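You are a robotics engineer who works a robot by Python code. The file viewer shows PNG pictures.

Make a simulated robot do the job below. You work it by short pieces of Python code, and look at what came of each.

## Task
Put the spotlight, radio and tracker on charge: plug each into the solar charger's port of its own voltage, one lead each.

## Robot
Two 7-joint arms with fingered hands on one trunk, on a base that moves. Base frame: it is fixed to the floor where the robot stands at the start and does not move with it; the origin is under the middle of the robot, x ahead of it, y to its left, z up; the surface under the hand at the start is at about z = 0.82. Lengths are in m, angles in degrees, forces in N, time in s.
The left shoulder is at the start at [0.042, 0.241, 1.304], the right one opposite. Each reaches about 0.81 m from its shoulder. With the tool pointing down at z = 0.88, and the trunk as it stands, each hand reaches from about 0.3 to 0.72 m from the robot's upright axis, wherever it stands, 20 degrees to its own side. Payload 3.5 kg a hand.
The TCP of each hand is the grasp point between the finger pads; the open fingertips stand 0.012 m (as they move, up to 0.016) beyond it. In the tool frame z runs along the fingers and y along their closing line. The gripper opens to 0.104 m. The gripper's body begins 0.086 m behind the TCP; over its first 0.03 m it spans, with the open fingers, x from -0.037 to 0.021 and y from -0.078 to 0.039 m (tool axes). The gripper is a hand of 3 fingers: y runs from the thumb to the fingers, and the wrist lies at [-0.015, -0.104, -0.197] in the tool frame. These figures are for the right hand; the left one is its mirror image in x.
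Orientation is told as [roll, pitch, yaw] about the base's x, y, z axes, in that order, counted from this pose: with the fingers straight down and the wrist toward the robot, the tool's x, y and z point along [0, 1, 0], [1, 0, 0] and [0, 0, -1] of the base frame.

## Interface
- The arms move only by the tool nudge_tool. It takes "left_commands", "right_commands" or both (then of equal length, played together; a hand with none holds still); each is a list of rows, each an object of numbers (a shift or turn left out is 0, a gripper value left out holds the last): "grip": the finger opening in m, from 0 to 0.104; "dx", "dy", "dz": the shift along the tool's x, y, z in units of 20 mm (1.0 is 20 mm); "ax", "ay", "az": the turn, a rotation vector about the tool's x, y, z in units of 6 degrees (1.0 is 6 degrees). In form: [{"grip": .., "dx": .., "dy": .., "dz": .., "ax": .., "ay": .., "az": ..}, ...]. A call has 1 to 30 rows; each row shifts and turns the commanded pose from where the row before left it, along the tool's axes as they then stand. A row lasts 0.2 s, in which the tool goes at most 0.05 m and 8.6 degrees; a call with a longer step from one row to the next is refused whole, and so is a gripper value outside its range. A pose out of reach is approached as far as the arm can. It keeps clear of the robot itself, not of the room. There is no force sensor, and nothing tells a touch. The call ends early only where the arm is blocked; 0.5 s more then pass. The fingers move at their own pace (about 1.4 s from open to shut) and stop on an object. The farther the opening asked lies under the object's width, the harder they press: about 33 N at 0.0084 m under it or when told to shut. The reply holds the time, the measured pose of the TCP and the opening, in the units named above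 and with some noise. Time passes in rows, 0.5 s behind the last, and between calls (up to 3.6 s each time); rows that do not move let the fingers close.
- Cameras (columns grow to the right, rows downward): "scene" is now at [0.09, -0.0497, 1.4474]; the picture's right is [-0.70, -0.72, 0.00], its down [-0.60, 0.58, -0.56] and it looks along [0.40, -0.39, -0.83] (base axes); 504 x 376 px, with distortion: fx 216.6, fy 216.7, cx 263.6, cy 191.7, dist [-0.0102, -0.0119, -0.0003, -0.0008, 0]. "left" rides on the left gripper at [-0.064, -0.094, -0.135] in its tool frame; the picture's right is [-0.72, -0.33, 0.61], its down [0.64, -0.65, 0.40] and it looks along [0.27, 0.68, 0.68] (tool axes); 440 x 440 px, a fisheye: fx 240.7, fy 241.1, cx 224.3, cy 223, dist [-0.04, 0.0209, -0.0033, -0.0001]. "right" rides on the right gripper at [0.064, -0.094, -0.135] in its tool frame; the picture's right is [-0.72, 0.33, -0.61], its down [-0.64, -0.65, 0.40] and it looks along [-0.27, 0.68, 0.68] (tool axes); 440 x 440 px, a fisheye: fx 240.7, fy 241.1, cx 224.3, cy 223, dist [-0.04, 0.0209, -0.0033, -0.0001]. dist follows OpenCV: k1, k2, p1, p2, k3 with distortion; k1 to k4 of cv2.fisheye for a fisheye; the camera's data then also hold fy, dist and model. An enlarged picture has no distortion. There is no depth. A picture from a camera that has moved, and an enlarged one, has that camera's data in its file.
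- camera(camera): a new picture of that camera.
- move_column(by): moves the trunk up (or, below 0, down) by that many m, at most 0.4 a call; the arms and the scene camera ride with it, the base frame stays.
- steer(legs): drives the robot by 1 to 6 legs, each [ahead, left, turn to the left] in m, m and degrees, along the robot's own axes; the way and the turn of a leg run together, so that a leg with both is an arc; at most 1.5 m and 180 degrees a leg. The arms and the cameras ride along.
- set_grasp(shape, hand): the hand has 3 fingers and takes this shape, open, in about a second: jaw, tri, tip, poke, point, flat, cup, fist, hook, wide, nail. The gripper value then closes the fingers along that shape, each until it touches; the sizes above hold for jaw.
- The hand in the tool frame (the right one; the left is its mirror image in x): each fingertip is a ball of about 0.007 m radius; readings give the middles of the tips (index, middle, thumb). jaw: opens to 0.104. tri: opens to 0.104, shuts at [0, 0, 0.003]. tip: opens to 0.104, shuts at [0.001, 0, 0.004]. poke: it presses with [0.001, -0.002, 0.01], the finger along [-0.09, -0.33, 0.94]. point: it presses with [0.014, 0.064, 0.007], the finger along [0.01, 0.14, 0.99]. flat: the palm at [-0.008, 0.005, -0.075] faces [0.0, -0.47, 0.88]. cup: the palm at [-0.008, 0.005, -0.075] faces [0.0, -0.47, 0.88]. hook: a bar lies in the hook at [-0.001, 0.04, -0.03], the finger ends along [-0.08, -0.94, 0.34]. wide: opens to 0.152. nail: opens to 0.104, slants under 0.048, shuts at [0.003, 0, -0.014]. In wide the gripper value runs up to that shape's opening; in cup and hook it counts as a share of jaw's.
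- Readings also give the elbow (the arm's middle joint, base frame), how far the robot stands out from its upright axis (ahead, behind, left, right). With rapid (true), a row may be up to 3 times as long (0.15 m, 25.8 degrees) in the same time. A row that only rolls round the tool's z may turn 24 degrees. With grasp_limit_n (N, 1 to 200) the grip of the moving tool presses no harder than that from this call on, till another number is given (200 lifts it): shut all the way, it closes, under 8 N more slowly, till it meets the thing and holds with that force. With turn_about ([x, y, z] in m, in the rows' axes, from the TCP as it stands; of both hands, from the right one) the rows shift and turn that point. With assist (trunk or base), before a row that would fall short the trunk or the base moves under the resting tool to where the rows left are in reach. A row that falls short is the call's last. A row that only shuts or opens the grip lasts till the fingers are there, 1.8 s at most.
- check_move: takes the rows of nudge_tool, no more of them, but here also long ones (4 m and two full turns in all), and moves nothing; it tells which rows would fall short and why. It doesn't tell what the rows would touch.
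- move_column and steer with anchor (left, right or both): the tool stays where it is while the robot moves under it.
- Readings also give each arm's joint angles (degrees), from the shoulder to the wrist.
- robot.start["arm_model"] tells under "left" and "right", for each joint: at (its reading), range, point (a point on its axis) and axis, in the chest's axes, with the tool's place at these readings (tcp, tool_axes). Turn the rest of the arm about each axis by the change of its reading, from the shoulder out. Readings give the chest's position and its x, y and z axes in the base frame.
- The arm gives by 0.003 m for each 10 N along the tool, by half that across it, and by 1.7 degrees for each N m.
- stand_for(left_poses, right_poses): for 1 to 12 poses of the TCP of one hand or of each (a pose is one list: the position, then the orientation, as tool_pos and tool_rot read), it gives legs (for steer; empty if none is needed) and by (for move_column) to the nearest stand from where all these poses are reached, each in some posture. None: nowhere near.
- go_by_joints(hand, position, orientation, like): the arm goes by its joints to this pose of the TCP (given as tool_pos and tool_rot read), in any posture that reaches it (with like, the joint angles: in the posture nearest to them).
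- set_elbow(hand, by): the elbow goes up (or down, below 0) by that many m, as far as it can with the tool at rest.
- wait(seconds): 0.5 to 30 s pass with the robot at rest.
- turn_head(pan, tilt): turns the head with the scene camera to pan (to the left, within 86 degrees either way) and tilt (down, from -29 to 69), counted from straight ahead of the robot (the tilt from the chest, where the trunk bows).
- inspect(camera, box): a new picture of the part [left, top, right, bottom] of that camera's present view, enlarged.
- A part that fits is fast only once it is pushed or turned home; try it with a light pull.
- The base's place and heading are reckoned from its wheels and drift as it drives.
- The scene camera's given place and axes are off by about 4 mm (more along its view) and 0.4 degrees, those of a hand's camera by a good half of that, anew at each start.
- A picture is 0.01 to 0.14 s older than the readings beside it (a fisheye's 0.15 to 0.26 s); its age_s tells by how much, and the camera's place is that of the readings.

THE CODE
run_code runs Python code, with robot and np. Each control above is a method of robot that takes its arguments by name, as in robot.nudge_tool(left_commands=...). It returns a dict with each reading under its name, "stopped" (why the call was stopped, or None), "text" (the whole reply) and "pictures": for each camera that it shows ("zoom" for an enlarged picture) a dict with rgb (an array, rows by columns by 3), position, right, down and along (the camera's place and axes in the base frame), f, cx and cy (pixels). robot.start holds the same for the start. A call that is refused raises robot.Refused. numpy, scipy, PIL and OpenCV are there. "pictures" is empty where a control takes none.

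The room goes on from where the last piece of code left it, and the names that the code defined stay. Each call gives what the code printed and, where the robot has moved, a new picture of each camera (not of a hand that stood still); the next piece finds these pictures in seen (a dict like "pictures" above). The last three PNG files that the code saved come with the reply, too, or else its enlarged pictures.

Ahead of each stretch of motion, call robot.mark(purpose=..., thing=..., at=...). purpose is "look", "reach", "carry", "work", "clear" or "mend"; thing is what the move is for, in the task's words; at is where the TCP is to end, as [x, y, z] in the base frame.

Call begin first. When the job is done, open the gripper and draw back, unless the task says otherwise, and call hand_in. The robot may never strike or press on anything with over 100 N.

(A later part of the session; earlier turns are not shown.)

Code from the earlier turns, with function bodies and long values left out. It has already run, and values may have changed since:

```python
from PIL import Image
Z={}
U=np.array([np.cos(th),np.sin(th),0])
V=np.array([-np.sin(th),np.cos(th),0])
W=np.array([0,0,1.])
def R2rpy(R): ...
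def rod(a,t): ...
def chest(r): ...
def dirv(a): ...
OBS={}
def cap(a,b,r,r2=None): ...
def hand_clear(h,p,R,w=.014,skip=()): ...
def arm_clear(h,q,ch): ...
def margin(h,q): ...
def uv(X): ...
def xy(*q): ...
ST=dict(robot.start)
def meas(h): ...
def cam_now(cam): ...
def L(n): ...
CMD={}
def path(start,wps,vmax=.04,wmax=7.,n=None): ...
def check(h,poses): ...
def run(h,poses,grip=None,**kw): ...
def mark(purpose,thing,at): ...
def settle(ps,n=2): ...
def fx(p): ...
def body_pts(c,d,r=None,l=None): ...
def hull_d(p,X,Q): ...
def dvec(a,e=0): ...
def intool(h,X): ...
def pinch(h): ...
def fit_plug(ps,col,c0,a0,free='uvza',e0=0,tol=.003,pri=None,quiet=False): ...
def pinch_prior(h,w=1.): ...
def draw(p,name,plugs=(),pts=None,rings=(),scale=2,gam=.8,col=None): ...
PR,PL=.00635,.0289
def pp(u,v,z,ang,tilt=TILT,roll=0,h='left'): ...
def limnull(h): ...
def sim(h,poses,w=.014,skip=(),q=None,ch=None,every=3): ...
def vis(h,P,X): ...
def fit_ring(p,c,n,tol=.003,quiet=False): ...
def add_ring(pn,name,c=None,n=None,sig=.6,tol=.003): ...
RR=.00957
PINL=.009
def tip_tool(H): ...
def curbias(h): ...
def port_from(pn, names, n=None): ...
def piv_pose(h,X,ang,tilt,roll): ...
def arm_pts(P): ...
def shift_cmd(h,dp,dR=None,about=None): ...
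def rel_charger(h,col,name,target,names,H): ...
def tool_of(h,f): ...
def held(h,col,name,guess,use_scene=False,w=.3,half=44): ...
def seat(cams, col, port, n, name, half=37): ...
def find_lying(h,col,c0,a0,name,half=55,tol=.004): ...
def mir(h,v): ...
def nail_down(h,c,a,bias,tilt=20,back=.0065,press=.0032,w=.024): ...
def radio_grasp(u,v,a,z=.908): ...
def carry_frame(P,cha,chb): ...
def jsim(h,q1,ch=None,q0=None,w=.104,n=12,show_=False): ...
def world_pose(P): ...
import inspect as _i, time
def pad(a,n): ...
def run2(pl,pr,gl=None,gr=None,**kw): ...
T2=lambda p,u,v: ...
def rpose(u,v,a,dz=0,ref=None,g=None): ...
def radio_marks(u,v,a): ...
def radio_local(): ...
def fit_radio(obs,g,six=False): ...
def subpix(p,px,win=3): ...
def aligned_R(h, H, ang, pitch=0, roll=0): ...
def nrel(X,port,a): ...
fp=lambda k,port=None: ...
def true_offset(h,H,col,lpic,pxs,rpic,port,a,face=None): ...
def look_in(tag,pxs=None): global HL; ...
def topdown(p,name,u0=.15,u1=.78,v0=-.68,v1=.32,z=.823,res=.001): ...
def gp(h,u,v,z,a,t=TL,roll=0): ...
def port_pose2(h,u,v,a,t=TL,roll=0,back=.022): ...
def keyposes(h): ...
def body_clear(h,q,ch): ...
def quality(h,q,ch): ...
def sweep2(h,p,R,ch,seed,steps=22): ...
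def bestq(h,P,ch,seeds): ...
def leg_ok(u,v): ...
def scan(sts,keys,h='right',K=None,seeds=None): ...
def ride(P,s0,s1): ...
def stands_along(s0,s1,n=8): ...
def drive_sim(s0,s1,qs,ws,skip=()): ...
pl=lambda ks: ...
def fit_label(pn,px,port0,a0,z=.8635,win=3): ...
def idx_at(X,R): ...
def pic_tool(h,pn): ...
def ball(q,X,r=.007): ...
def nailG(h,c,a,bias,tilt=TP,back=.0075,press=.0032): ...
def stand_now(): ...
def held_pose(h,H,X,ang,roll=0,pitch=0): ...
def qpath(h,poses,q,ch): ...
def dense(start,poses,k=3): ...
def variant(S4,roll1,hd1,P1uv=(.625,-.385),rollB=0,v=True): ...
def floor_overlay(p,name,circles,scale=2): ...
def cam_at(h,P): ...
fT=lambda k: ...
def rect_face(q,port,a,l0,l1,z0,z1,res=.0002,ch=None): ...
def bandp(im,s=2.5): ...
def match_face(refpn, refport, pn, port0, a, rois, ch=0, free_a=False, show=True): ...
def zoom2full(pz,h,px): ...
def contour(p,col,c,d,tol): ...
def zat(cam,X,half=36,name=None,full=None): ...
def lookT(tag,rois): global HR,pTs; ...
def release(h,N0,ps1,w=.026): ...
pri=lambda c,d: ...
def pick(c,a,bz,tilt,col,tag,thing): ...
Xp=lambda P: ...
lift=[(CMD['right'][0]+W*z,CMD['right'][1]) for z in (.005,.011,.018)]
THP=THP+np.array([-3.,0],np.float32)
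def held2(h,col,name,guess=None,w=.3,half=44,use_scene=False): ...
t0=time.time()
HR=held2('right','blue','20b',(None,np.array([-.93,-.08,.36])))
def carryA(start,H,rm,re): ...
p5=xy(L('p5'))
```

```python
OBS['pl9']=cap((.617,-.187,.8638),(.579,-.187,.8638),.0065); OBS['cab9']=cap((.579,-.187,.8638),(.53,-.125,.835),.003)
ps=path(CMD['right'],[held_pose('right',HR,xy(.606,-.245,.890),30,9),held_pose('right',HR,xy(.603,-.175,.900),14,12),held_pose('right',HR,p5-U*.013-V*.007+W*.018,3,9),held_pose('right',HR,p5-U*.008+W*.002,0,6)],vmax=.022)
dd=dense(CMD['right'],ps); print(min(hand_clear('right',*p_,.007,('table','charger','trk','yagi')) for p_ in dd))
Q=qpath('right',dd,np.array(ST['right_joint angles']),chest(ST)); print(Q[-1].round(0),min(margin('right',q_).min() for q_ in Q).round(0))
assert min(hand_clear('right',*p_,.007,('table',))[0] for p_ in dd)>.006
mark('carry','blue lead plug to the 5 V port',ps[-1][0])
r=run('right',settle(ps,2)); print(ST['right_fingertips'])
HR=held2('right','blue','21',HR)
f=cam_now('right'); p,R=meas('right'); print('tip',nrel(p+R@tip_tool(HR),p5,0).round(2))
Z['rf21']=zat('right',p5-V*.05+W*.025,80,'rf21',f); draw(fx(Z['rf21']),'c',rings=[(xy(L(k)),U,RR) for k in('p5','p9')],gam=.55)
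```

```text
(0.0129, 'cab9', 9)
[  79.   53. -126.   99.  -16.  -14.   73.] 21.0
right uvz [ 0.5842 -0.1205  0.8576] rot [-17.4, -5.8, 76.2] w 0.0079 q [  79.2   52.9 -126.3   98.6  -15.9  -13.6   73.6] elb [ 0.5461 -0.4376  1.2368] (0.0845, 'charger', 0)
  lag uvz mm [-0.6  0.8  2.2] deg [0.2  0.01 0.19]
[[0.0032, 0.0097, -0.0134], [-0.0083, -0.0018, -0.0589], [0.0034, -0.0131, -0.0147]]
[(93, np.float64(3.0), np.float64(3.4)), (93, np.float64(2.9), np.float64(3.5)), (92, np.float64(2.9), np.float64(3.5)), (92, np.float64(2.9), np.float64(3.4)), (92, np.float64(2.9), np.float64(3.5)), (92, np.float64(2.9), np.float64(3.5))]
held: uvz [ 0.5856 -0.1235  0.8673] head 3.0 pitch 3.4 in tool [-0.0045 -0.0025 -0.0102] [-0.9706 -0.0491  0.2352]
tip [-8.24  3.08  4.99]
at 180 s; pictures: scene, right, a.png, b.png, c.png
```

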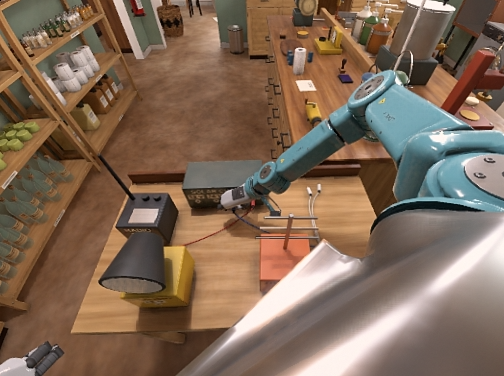

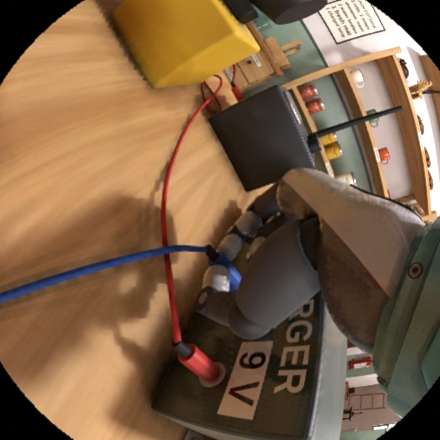

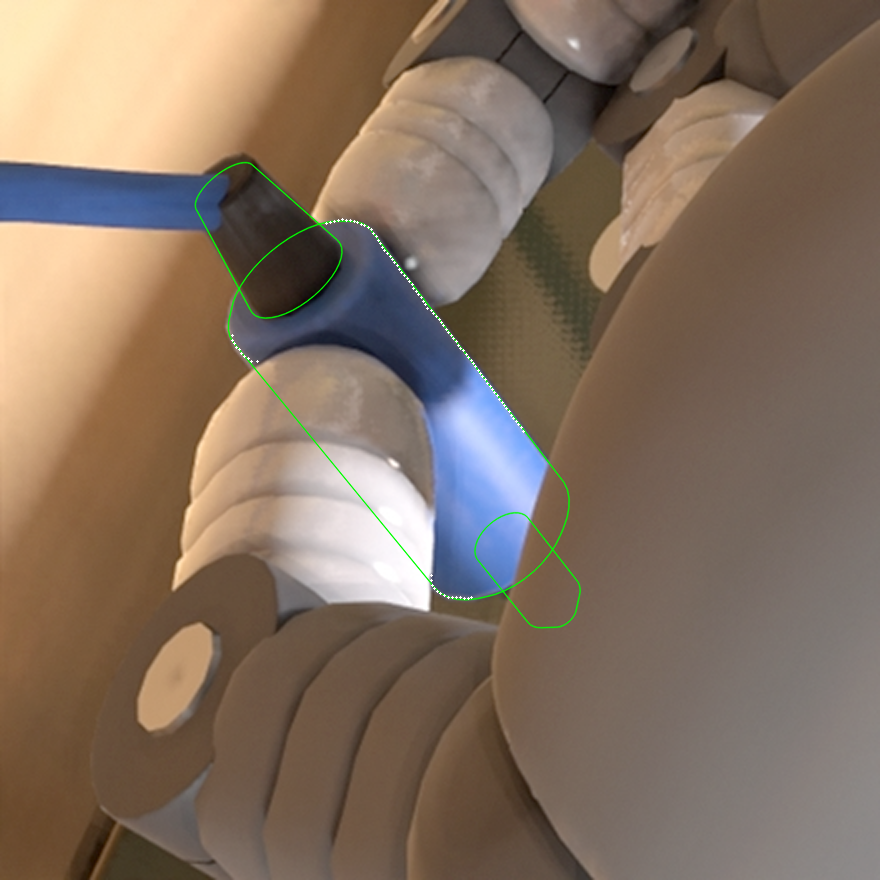

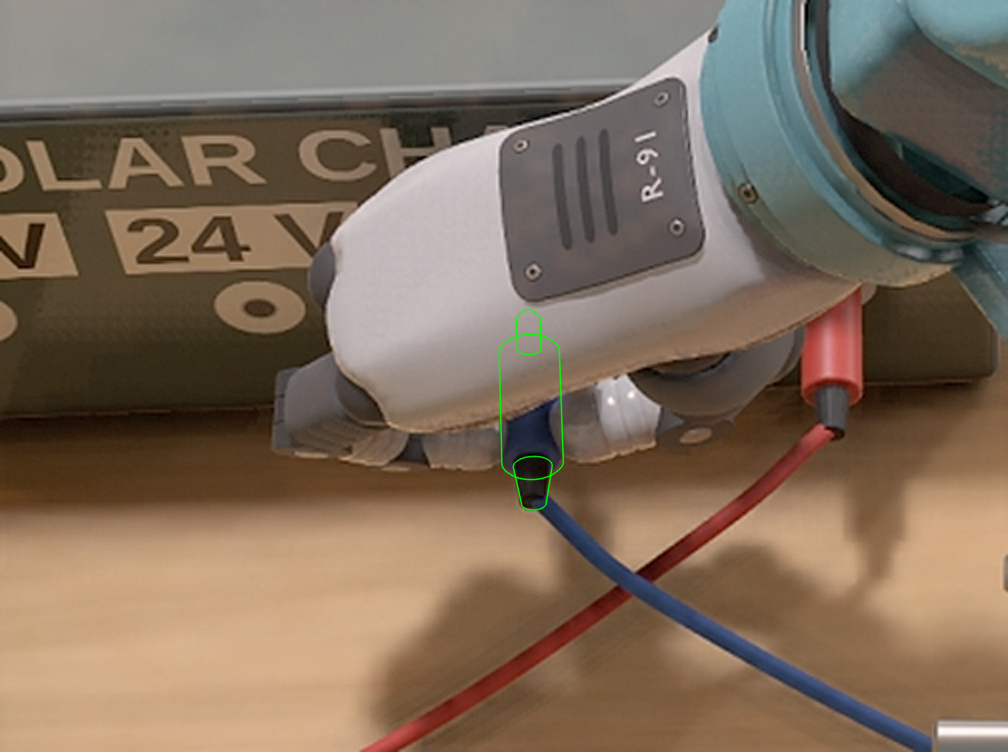

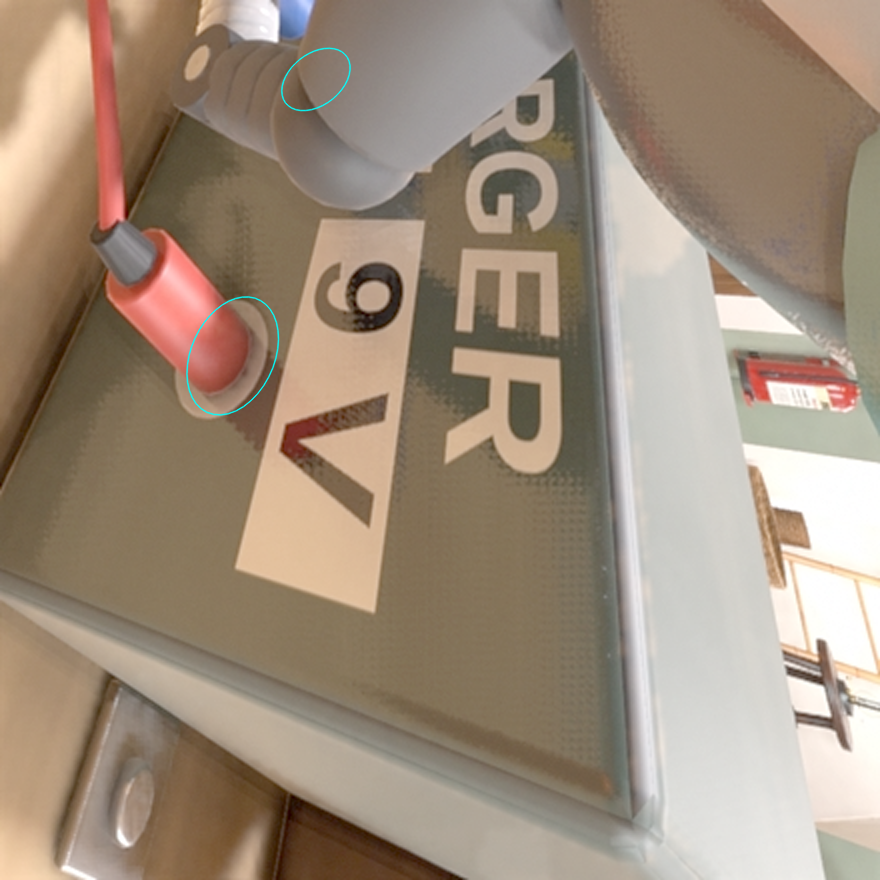

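```python
aC=-.45; nC=dirv(aC); lC=dirv(aC+90)
ref5,_,_=fit_ring(Z['s5p'],xy(L('p5')),nC); ref24,_,_=fit_ring(Z['s5p'],xy(L('p24')),nC); ref12,_,_=fit_ring(Z['s5p'],xy(L('p12')),nC)
def shifted(q,d): q=dict(q); q['position']=q['position']-d; return q
def lookC(tag,col,ref,rois,sring,H,refit=True):
    H=held2('right',col,tag,H) if refit else H; p,R=meas('right')
    Z['rf'+tag]=zat('right',ref-V*.045+W*.03,80,'rf'+tag); ps_=match_face('s5p',ref,'rf'+tag,ref,aC,rois,ch=None,show=False)
    c=p+R@H[0]; d=R@H[1]; e1=nrel(p+R@tip_tool(H),ps_,aC); dr=ps_-ref
    out=[draw(fx(Z['r'+tag+'p']),None,[(c,d)],rings=[(ps_,nC,RR),(ps_,nC,.0033)],gam=.6,col=col)]
    print('hand cam only: tip',e1.round(2),'head %.1f pitch %.1f'%(np.degrees(np.arctan2(d@V,d@U))-aC,np.degrees(np.arcsin(d[2]))))
    if sring is not None:
        cs,_,_=fit_ring(Z['s'+tag+'p'],sring,nC,quiet=True); qs=shifted(fx(Z['s'+tag+'p']),cs-sring); qr=shifted(fx(Z['r'+tag+'p']),dr)
        c2,a2,e2=fit_plug([qr,qs],col,c-dr,np.degrees(np.arctan2(d@V,d@U)),'uvzae',e0=np.degrees(np.arcsin(d[2])),tol=.0015,quiet=False); d2=dvec(a2,e2)
        print('joint: tip',nrel(c2+d2*(PL/2+PINL),ref,aC).round(2),'head %.1f pitch %.1f'%(a2-aC,e2))
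        draw(qs,'b',[(c2,d2)],rings=[(ref,nC,RR)],gam=.6,col=col); draw(qr,'c',[(c2,d2)],rings=[(ref,nC,RR),(ref,nC,.0033)],gam=.6,col=col)
    Image.fromarray(out[0]).save('a.png'); print('fingertips',np.round(ST['right_fingertips'],4).tolist())
    return H,e1
rois5=[(-.033,-.091,.039,.011),(-.030,-.075,.062,.041)]
HR,e=lookC('21','blue',ref5,rois5,ref24,HR,refit=False)
```

```text
ring [ 0.6172 -0.1253  0.8637] r 9.58 mad 0.054 90
ring [ 0.6175 -0.0635  0.8637] r 9.57 mad 0.091 90
ring [ 0.6182 -0.0014  0.8633] r 9.53 mad 0.1 90
face shift (n,l,z) mm [-0.87 -1.17 -1.5 ] corr 0.951
hand cam only: tip [-7.39  4.19  6.43] head 3.4 pitch 3.4
plug {'u': 0.5857, 'v': -0.1231, 'z': 0.8694, 'a': 3.7217, 'e': 2.7667, 'r': 0.0063, 'l': 0.0289} n [100, 31] mad mm 0.06
joint: tip [-8.11  3.67  6.76] head 4.2 pitch 2.8
fingertips [[0.0032, 0.0097, -0.0134], [-0.0083, -0.0018, -0.0589], [0.0034, -0.0131, -0.0147]]
at 180 s; pictures: b.png, c.png, a.png
```

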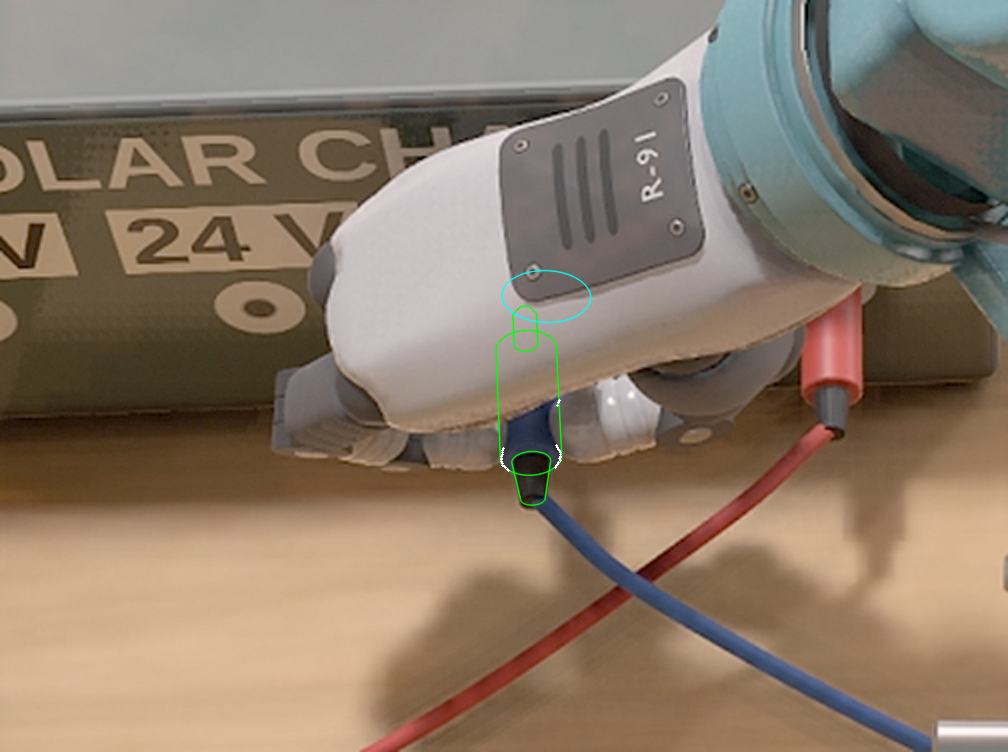

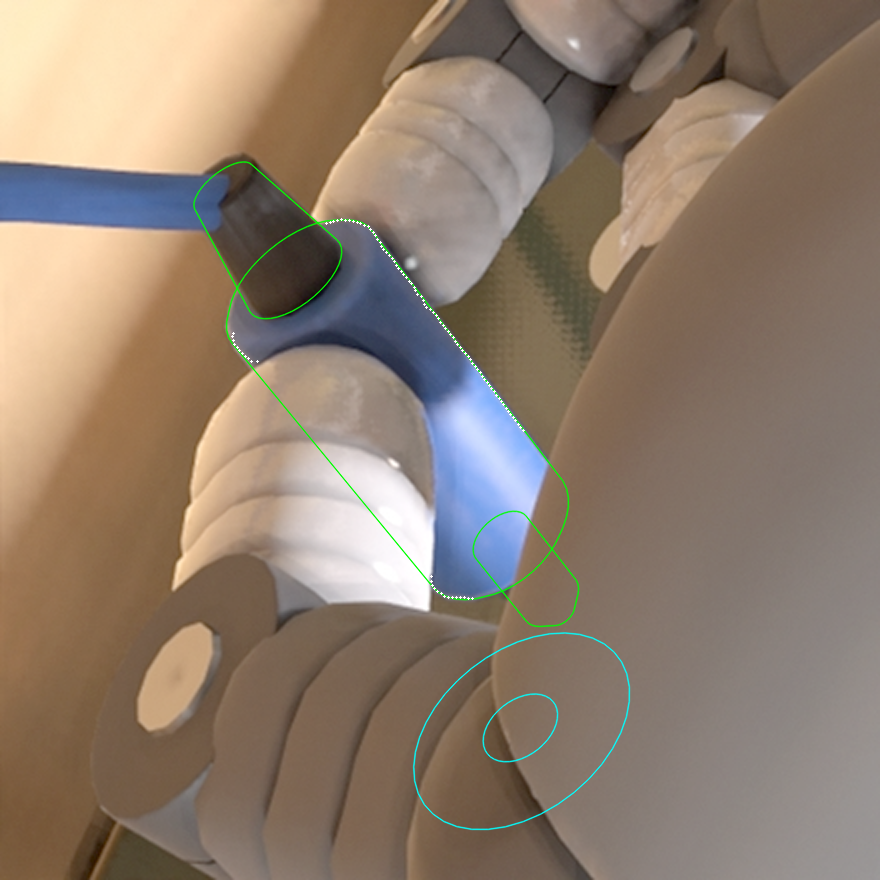

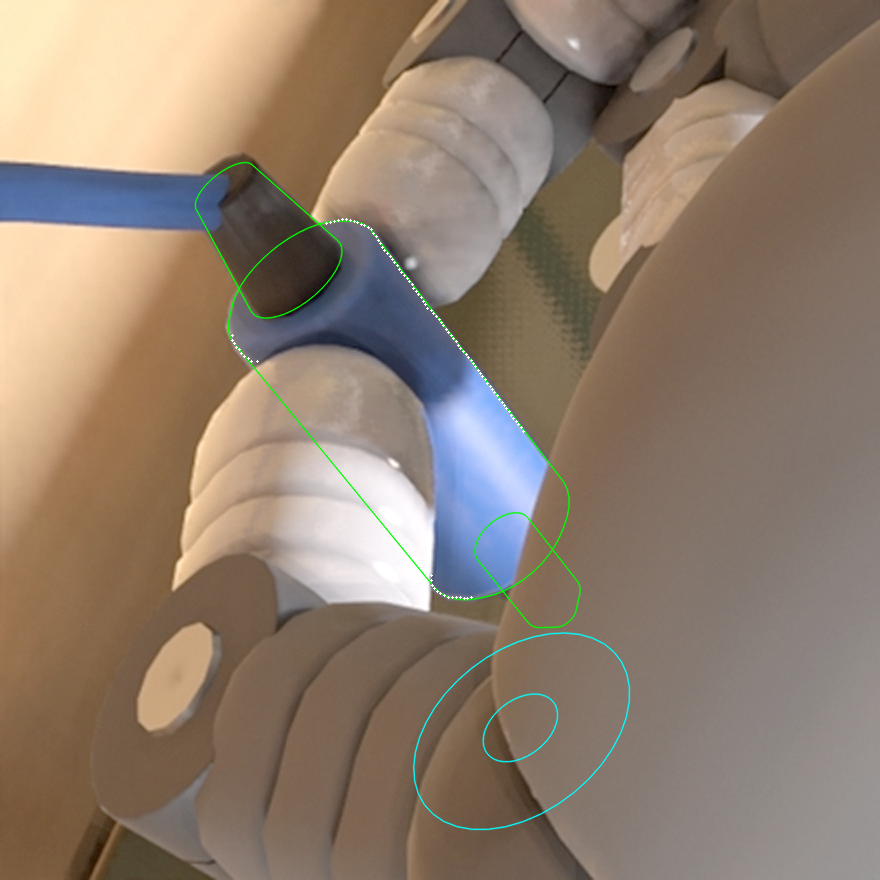

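```python
Pb=shift_cmd('right',nC*.0052-lC*.0039-W*.0066,rod(W,np.radians(-3.3))@rod(lC,np.radians(2.2)),tip_tool(HR))
ps=path(CMD['right'],[Pb],n=3); print(hand_clear('right',*Pb,.007,('charger',)))
mark('carry','blue lead plug to the 5 V port',Pb[0])
r=run('right',settle(ps,2))
HR,e=lookC('22','blue',ref5,rois5,ref24,HR)
```

```text
(0.0111, 'cab9', 9)
right uvz [ 0.5889 -0.1226  0.8512] rot [-15.1, -6.1, 72.5] w 0.0079 q [  77.6   52.9 -124.9   96.9  -14.5  -13.3   75.5] elb [ 0.5466 -0.4427  1.239 ] (0.0781, 'charger', 0)
  lag uvz mm [-0.8  1.1  1.5] deg [0.24 0.1  0.02]
[(91, np.float64(-0.8), np.float64(1.5)), (90, np.float64(-0.9), np.float64(1.6)), (90, np.float64(-0.9), np.float64(1.6)), (90, np.float64(-0.9), np.float64(1.6)), (90, np.float64(-1.0), np.float64(1.7)), (89, np.float64(-0.9), np.float64(1.6))]
held: uvz [ 0.5903 -0.1266  0.8622] head -0.8 pitch 1.5 in tool [-0.0045 -0.0025 -0.0101] [-0.9722 -0.0565  0.2269]
face shift (n,l,z) mm [-0.66 -1.44 -0.48] corr 0.927
hand cam only: tip [-2.8  -0.24 -0.46] head -0.4 pitch 1.5
plug {'u': 0.5899, 'v': -0.1263, 'z': 0.8635, 'a': 0.4821, 'e': 0.4787, 'r': 0.0063, 'l': 0.0289} n [100, 44] mad mm 0.06
joint: tip [-3.83 -0.84  0.01] head 0.9 pitch 0.5
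fingertips [[0.0032, 0.0097, -0.0134], [-0.0083, -0.0018, -0.0589], [0.0034, -0.0131, -0.0147]]
at 181 s; pictures: scene, right, b.png, c.png, a.png
```

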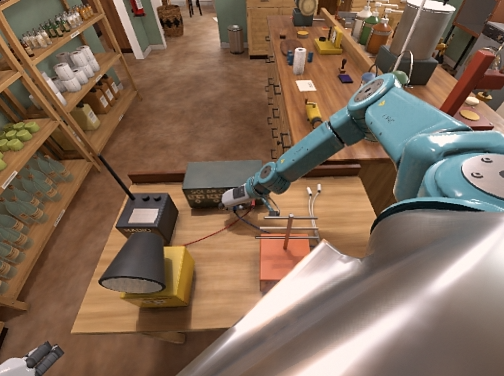

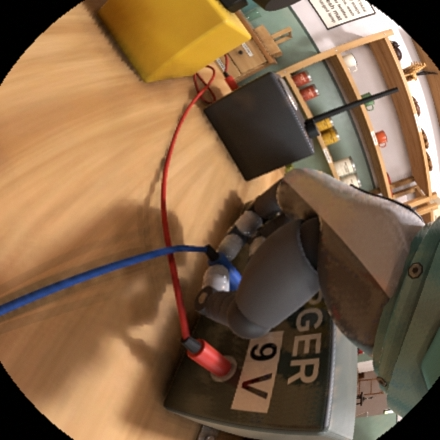

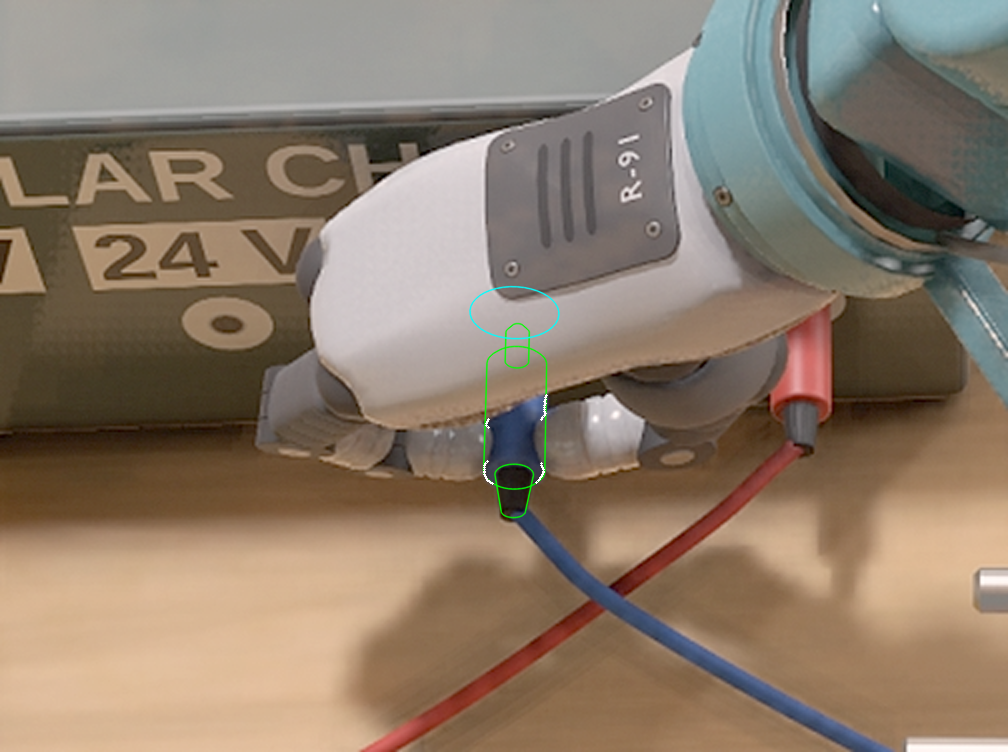

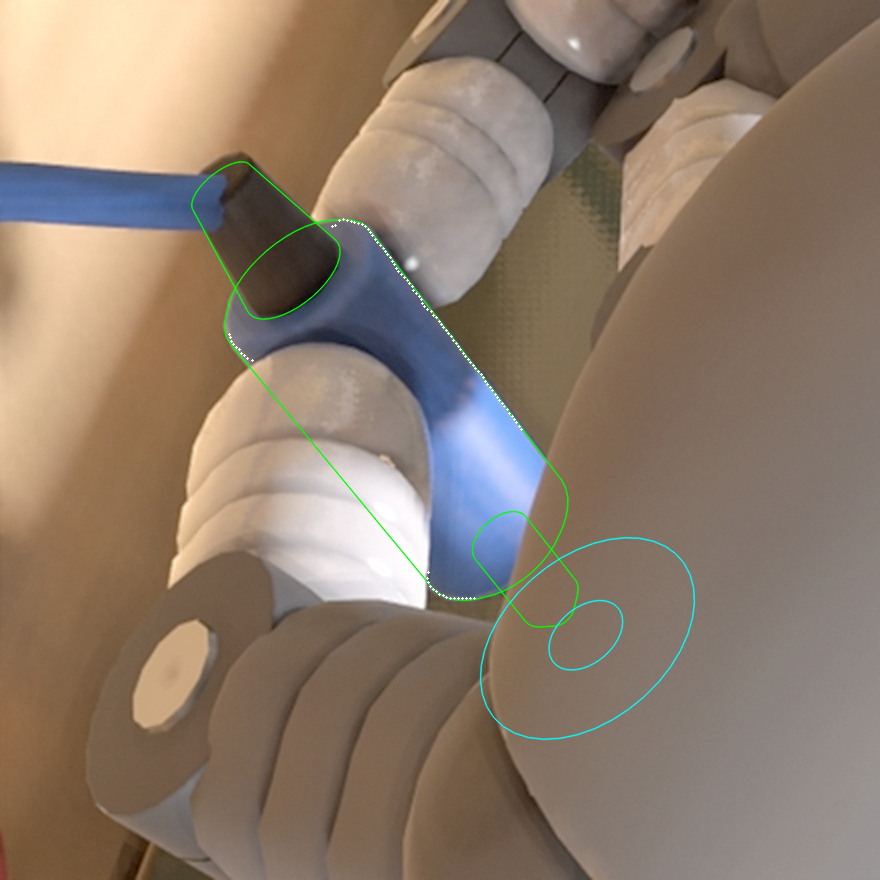

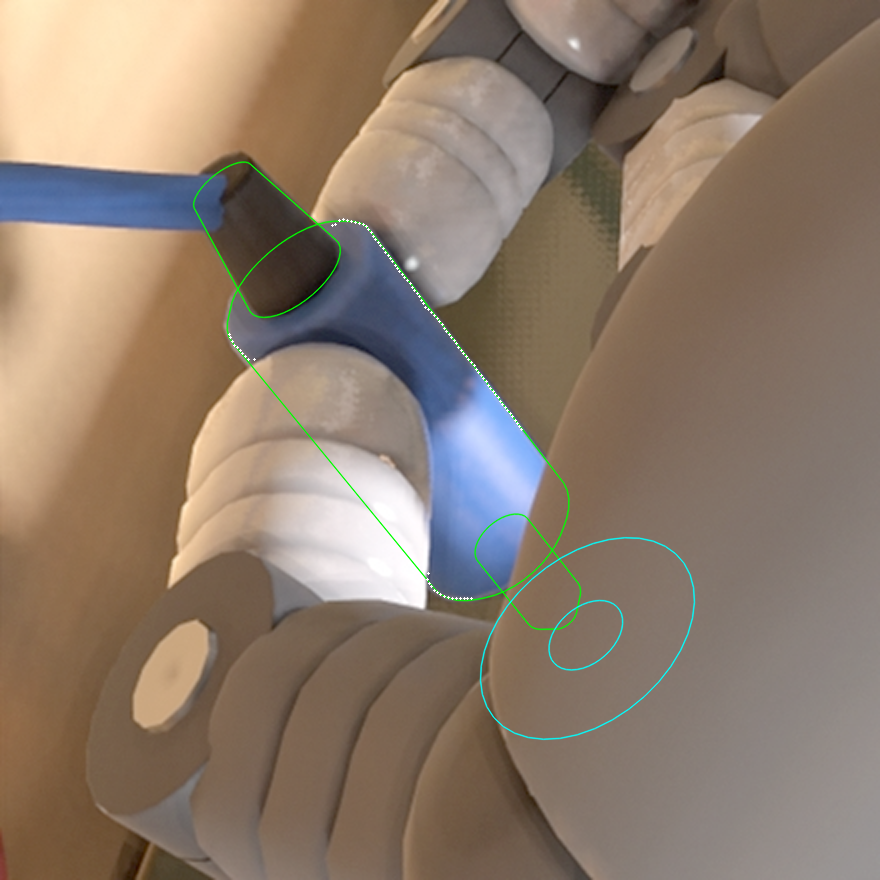

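```python
C0=shift_cmd('right',W*.0002+lC*.0005+nC*.0015)
ps=[C0]+[(C0[0]+nC*d,C0[1]) for d in (.002,.004,.006,.008)]
mark('work','blue lead plug into the 5 V port',ps[-1][0])
r=run('right',settle(ps,2))
HR,e=lookC('23','blue',ref5,rois5[:1]+[(-.04,-.075,.062,.041)],ref24,HR)
```

```text
right uvz [ 0.5959 -0.1226  0.8514] rot [-15.0, -6.0, 72.6] w 0.0077 q [  77.7   52.8 -124.6   95.3  -14.4  -11.5   75.5] elb [ 0.5469 -0.441   1.2373] (0.0749, 'charger', 0)
  lag uvz mm [-3.3  0.7  1.5] deg [0.14 0.2  0.13]
[(97, np.float64(0.2), np.float64(1.8)), (97, np.float64(0.2), np.float64(1.8)), (97, np.float64(0.2), np.float64(1.8)), (97, np.float64(0.2), np.float64(1.8)), (97, np.float64(0.2), np.float64(1.8)), (96, np.float64(0.2), np.float64(1.8))]
held: uvz [ 0.596  -0.1266  0.8625] head 0.2 pitch 1.8 in tool [-0.0041 -0.0025 -0.0104] [-0.974  -0.0398  0.2232]
face shift (n,l,z) mm [-1.61 -1.61 -0.56] corr 0.915
hand cam only: tip [3.91 0.38 0.11] head 0.6 pitch 1.8
plug {'u': 0.5967, 'v': -0.1261, 'z': 0.8639, 'a': 1.0035, 'e': 1.0996, 'r': 0.0063, 'l': 0.0289} n [103, 46] mad mm 0.06
joint: tip [ 2.94 -0.33  0.65] head 1.5 pitch 1.1
fingertips [[0.0032, 0.0097, -0.0134], [-0.0083, -0.0018, -0.0589], [0.0032, -0.0126, -0.0152]]
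at 182 s; pictures: scene, right, b.png, c.png, a.png
```

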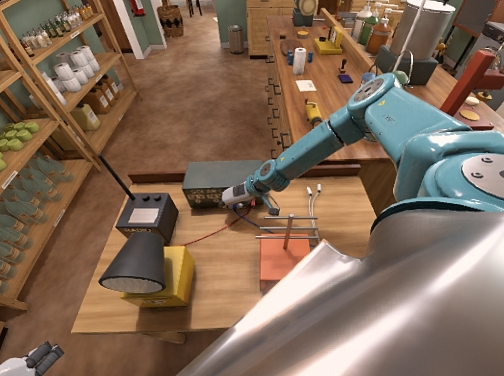

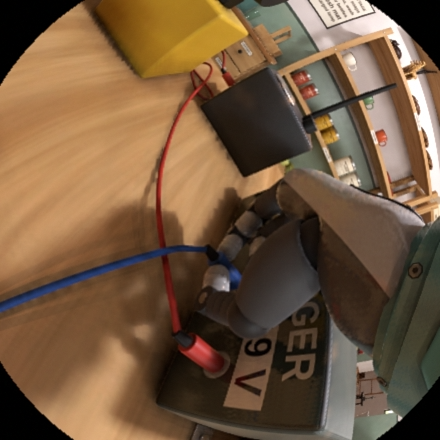

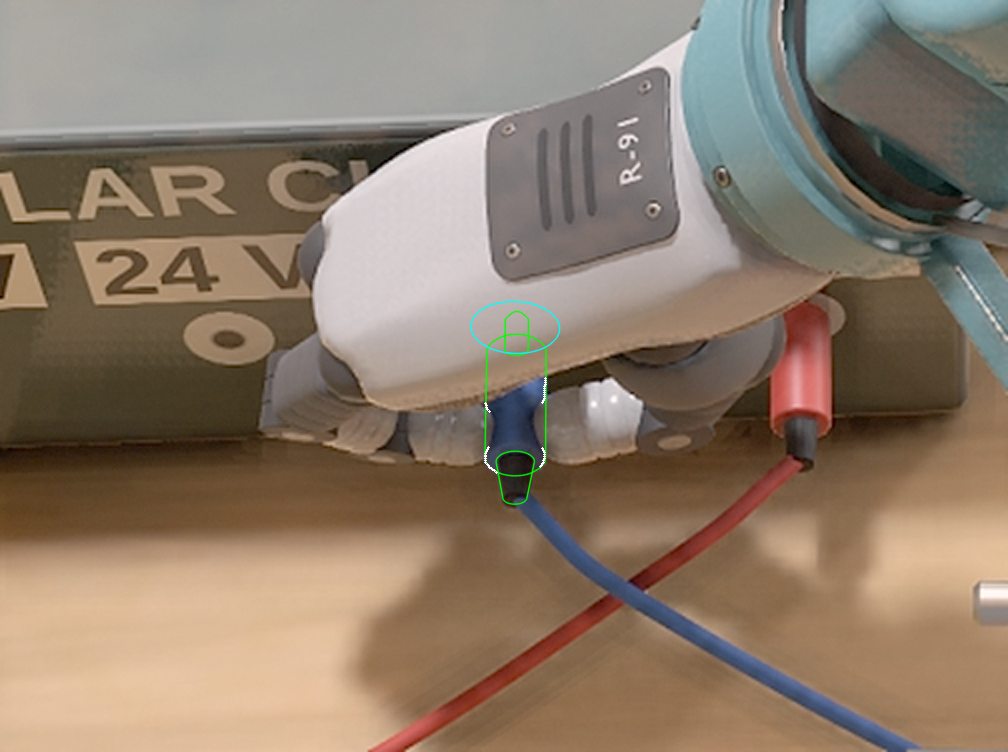

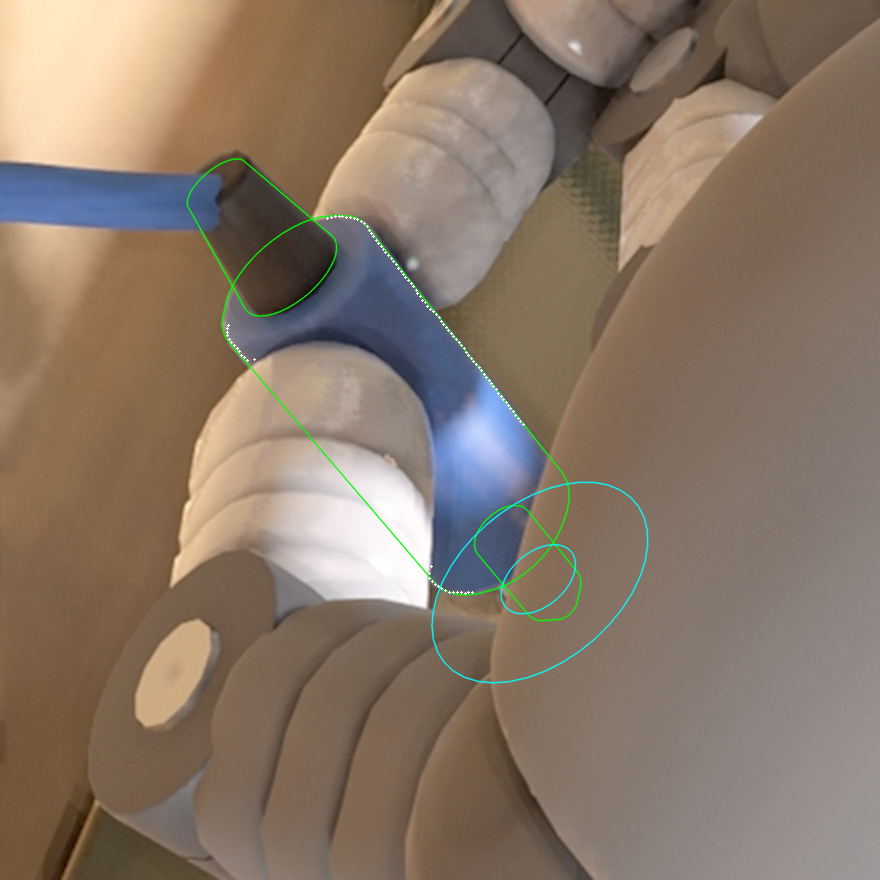

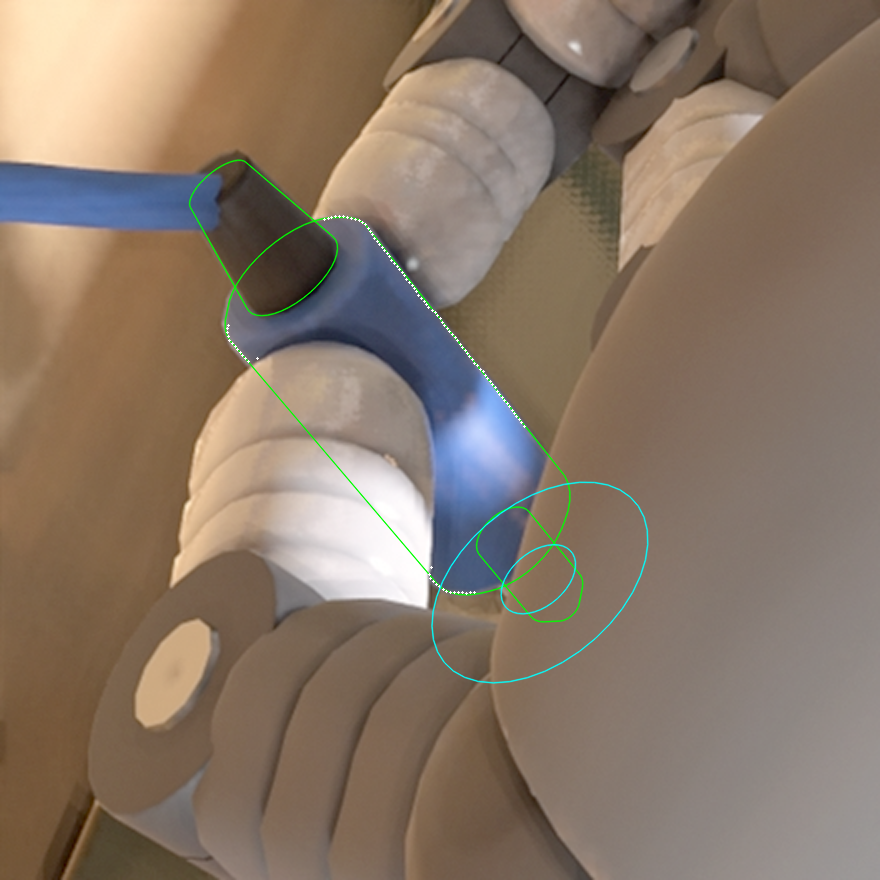

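```python
pivR=np.array([.004,-.0017,-.0135]); ps=[]
for d,t,z in ((.002,0,0),(.004,1.5,0),(.006,4,.0003),(.008,7,.0006),(.010,9.5,.0008),(.0118,11,.0008),(.0133,11,.0008)):
    ps.append(shift_cmd('right',nC*d+W*z,rod(lC,-np.radians(t)),pivR))
print(hand_clear('right',ps[-1][0]-nC*.007,ps[-1][1],.007,('charger',)),hand_clear('right',ps[-1][0]-nC*.007,ps[-1][1],.007,('charger','pl9','cab9','table')))
mark('work','blue lead plug into the 5 V port',ps[-1][0])
r=run('right',settle(ps,2))
HR,e=lookC('24','blue',ref5,rois5[:1]+[(-.045,-.075,.062,.041)],ref24,(HR[0],np.array([-.92,-.04,.38])))
```

```text
(0.0123, 'pl9', 9) (0.0201, 'trk', 17)
right uvz [ 0.6064 -0.1223  0.8516] rot [-25.6, -5.0, 73.8] w 0.0077 q [  76.2   52.4 -124.6   98.4  -19.8  -22.9   72.5] elb [ 0.5434 -0.4402  1.2294] (0.0811, 'charger', 0)
  lag uvz mm [-8.2  1.2 -0.7] deg [-0.2   0.61  0.3 ]
[(123, np.float64(0.9), np.float64(2.0)), (123, np.float64(0.9), np.float64(2.0)), (123, np.float64(0.9), np.float64(2.0)), (123, np.float64(0.9), np.float64(2.0)), (123, np.float64(0.9), np.float64(2.0)), (122, np.float64(0.9), np.float64(2.0))]
held: uvz [ 0.6037 -0.1249  0.8602] head 0.9 pitch 2.0 in tool [-0.0015 -0.0021 -0.0103] [-0.917  -0.0491  0.3959]
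face shift (n,l,z) mm [-0.31 -0.28 -2.41] corr 0.913
hand cam only: tip [10.28  1.14 -0.27] head 1.4 pitch 2.0
plug {'u': 0.6035, 'v': -0.1252, 'z': 0.863, 'a': 1.5734, 'e': 1.442, 'r': 0.0063, 'l': 0.0289} n [128, 26] mad mm 0.03
joint: tip [ 9.7   0.8  -0.09] head 2.0 pitch 1.4
fingertips [[0.0032, 0.0097, -0.0134], [-0.0083, -0.0018, -0.0589], [0.0046, -0.0124, -0.015]]
at 184 s; pictures: scene, right, b.png, c.png, a.png
```

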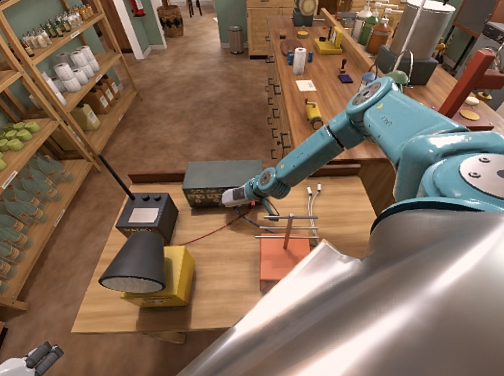

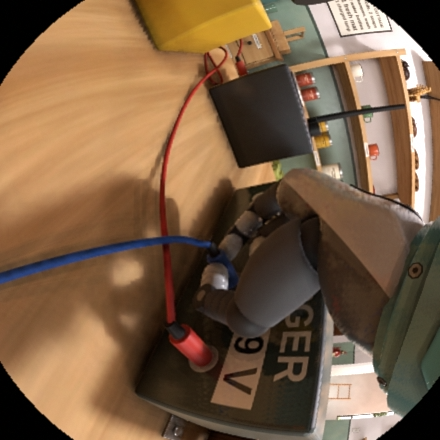

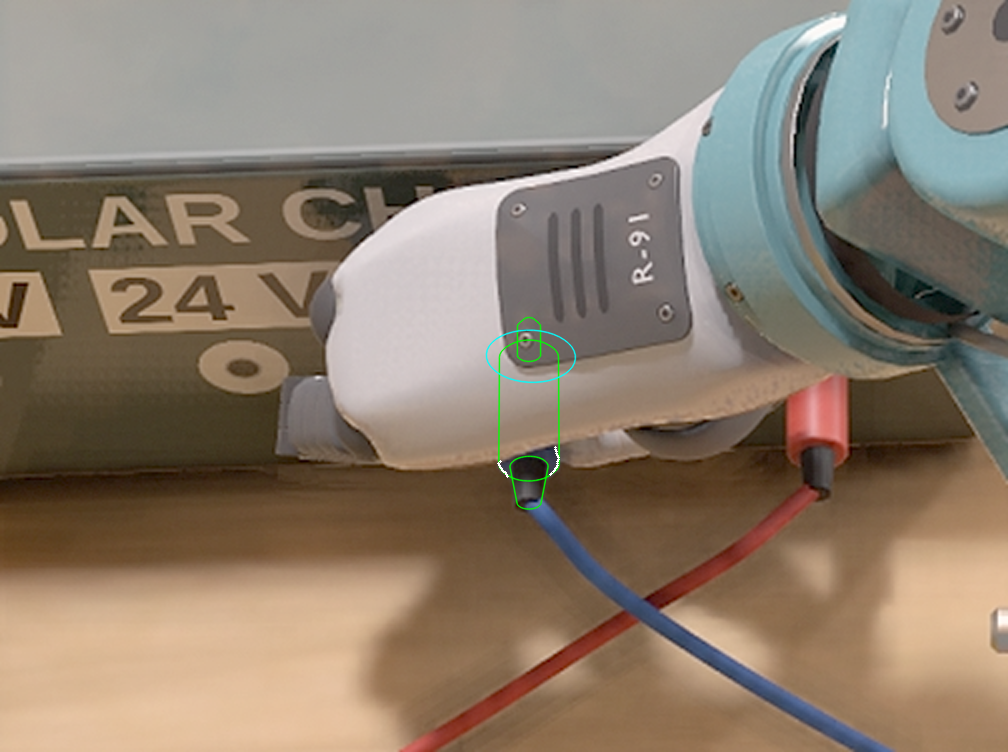

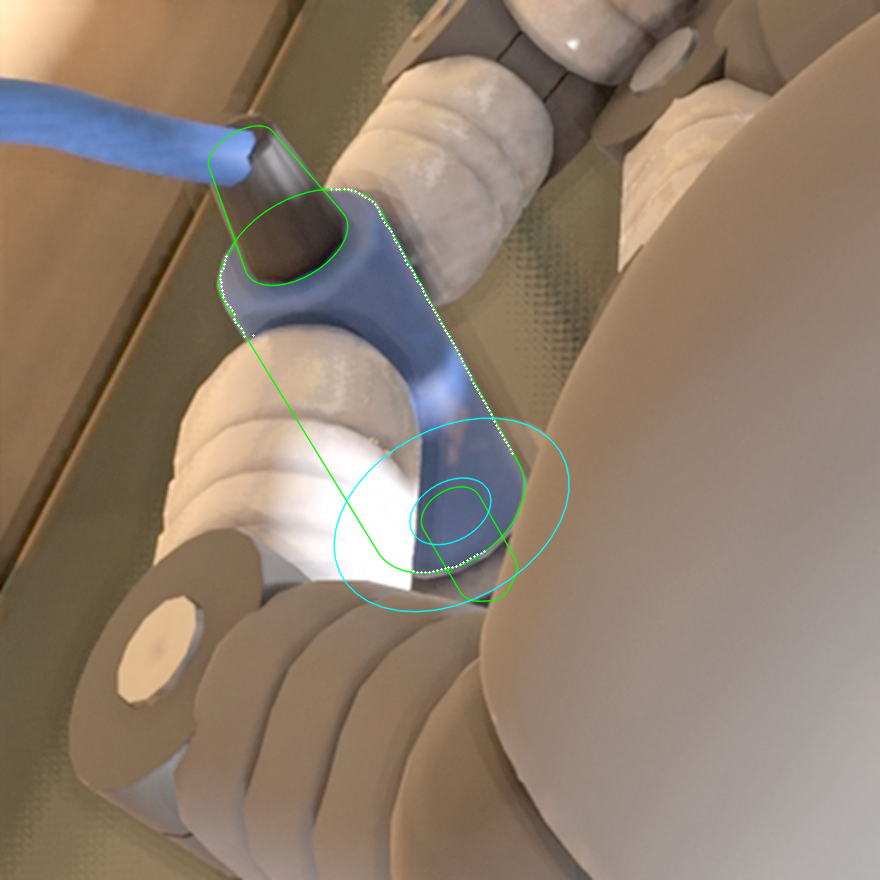

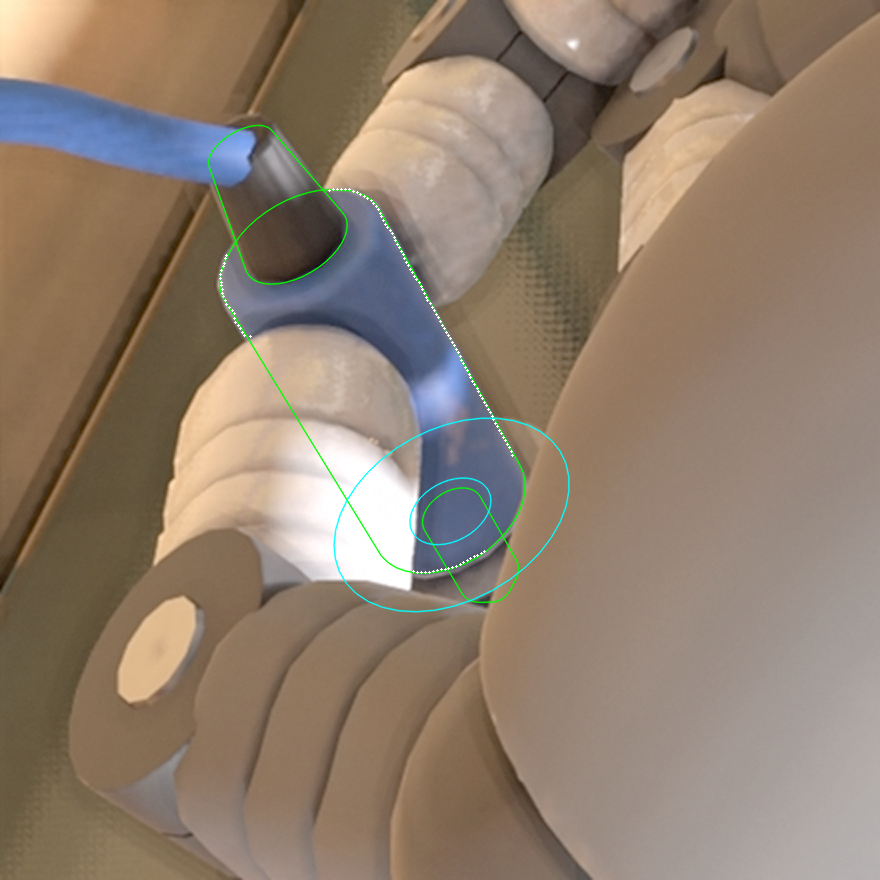

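```python
ps=[shift_cmd('right',-nC*d) for d in (.003,.006,.009,.0115)]
mark('work','blue lead plug in the 5 V port, light pull',ps[-1][0])
r=run('right',settle(ps,2))
HR,e=lookC('25','blue',ref5,rois5[:1]+[(-.045,-.075,.062,.041)],None,HR)
Z['s6w']=zat('scene',xy(.57,-.4,.83),50,'s6w'); draw(fx(Z['s6w']),'b',pl(['w1','w2']))
```

```text
right uvz [ 0.6041 -0.1245  0.8516] rot [-26.1, -5.1, 73.3] w 0.0069 q [  75.9   52.7 -124.5   99.7  -19.5  -24.9   71.9] elb [ 0.5428 -0.442   1.228 ] (0.0834, 'charger', 0)
  lag uvz mm [ 1.  -1.1 -0.7] deg [-0.06  0.12 -0.24]
[(110, np.float64(3.3), np.float64(-0.3)), (110, np.float64(3.3), np.float64(-0.3)), (110, np.float64(3.3), np.float64(-0.3)), (110, np.float64(3.3), np.float64(-0.3)), (110, np.float64(3.3), np.float64(-0.3)), (110, np.float64(3.3), np.float64(-0.3))]
held: uvz [ 0.6037 -0.1272  0.8612] head 3.3 pitch -0.3 in tool [-0.003  -0.0019 -0.0094] [-0.8955 -0.0023  0.445 ]
face shift (n,l,z) mm [-0.08 -1.59 -2.18] corr 0.908
hand cam only: tip [10.02  1.13 -0.44] head 3.8 pitch -0.3
fingertips [[0.0041, 0.01, -0.0125], [-0.0083, -0.0018, -0.0589], [0.0022, -0.0124, -0.0154]]
at 186 s; pictures: scene, a.png, b.png
```

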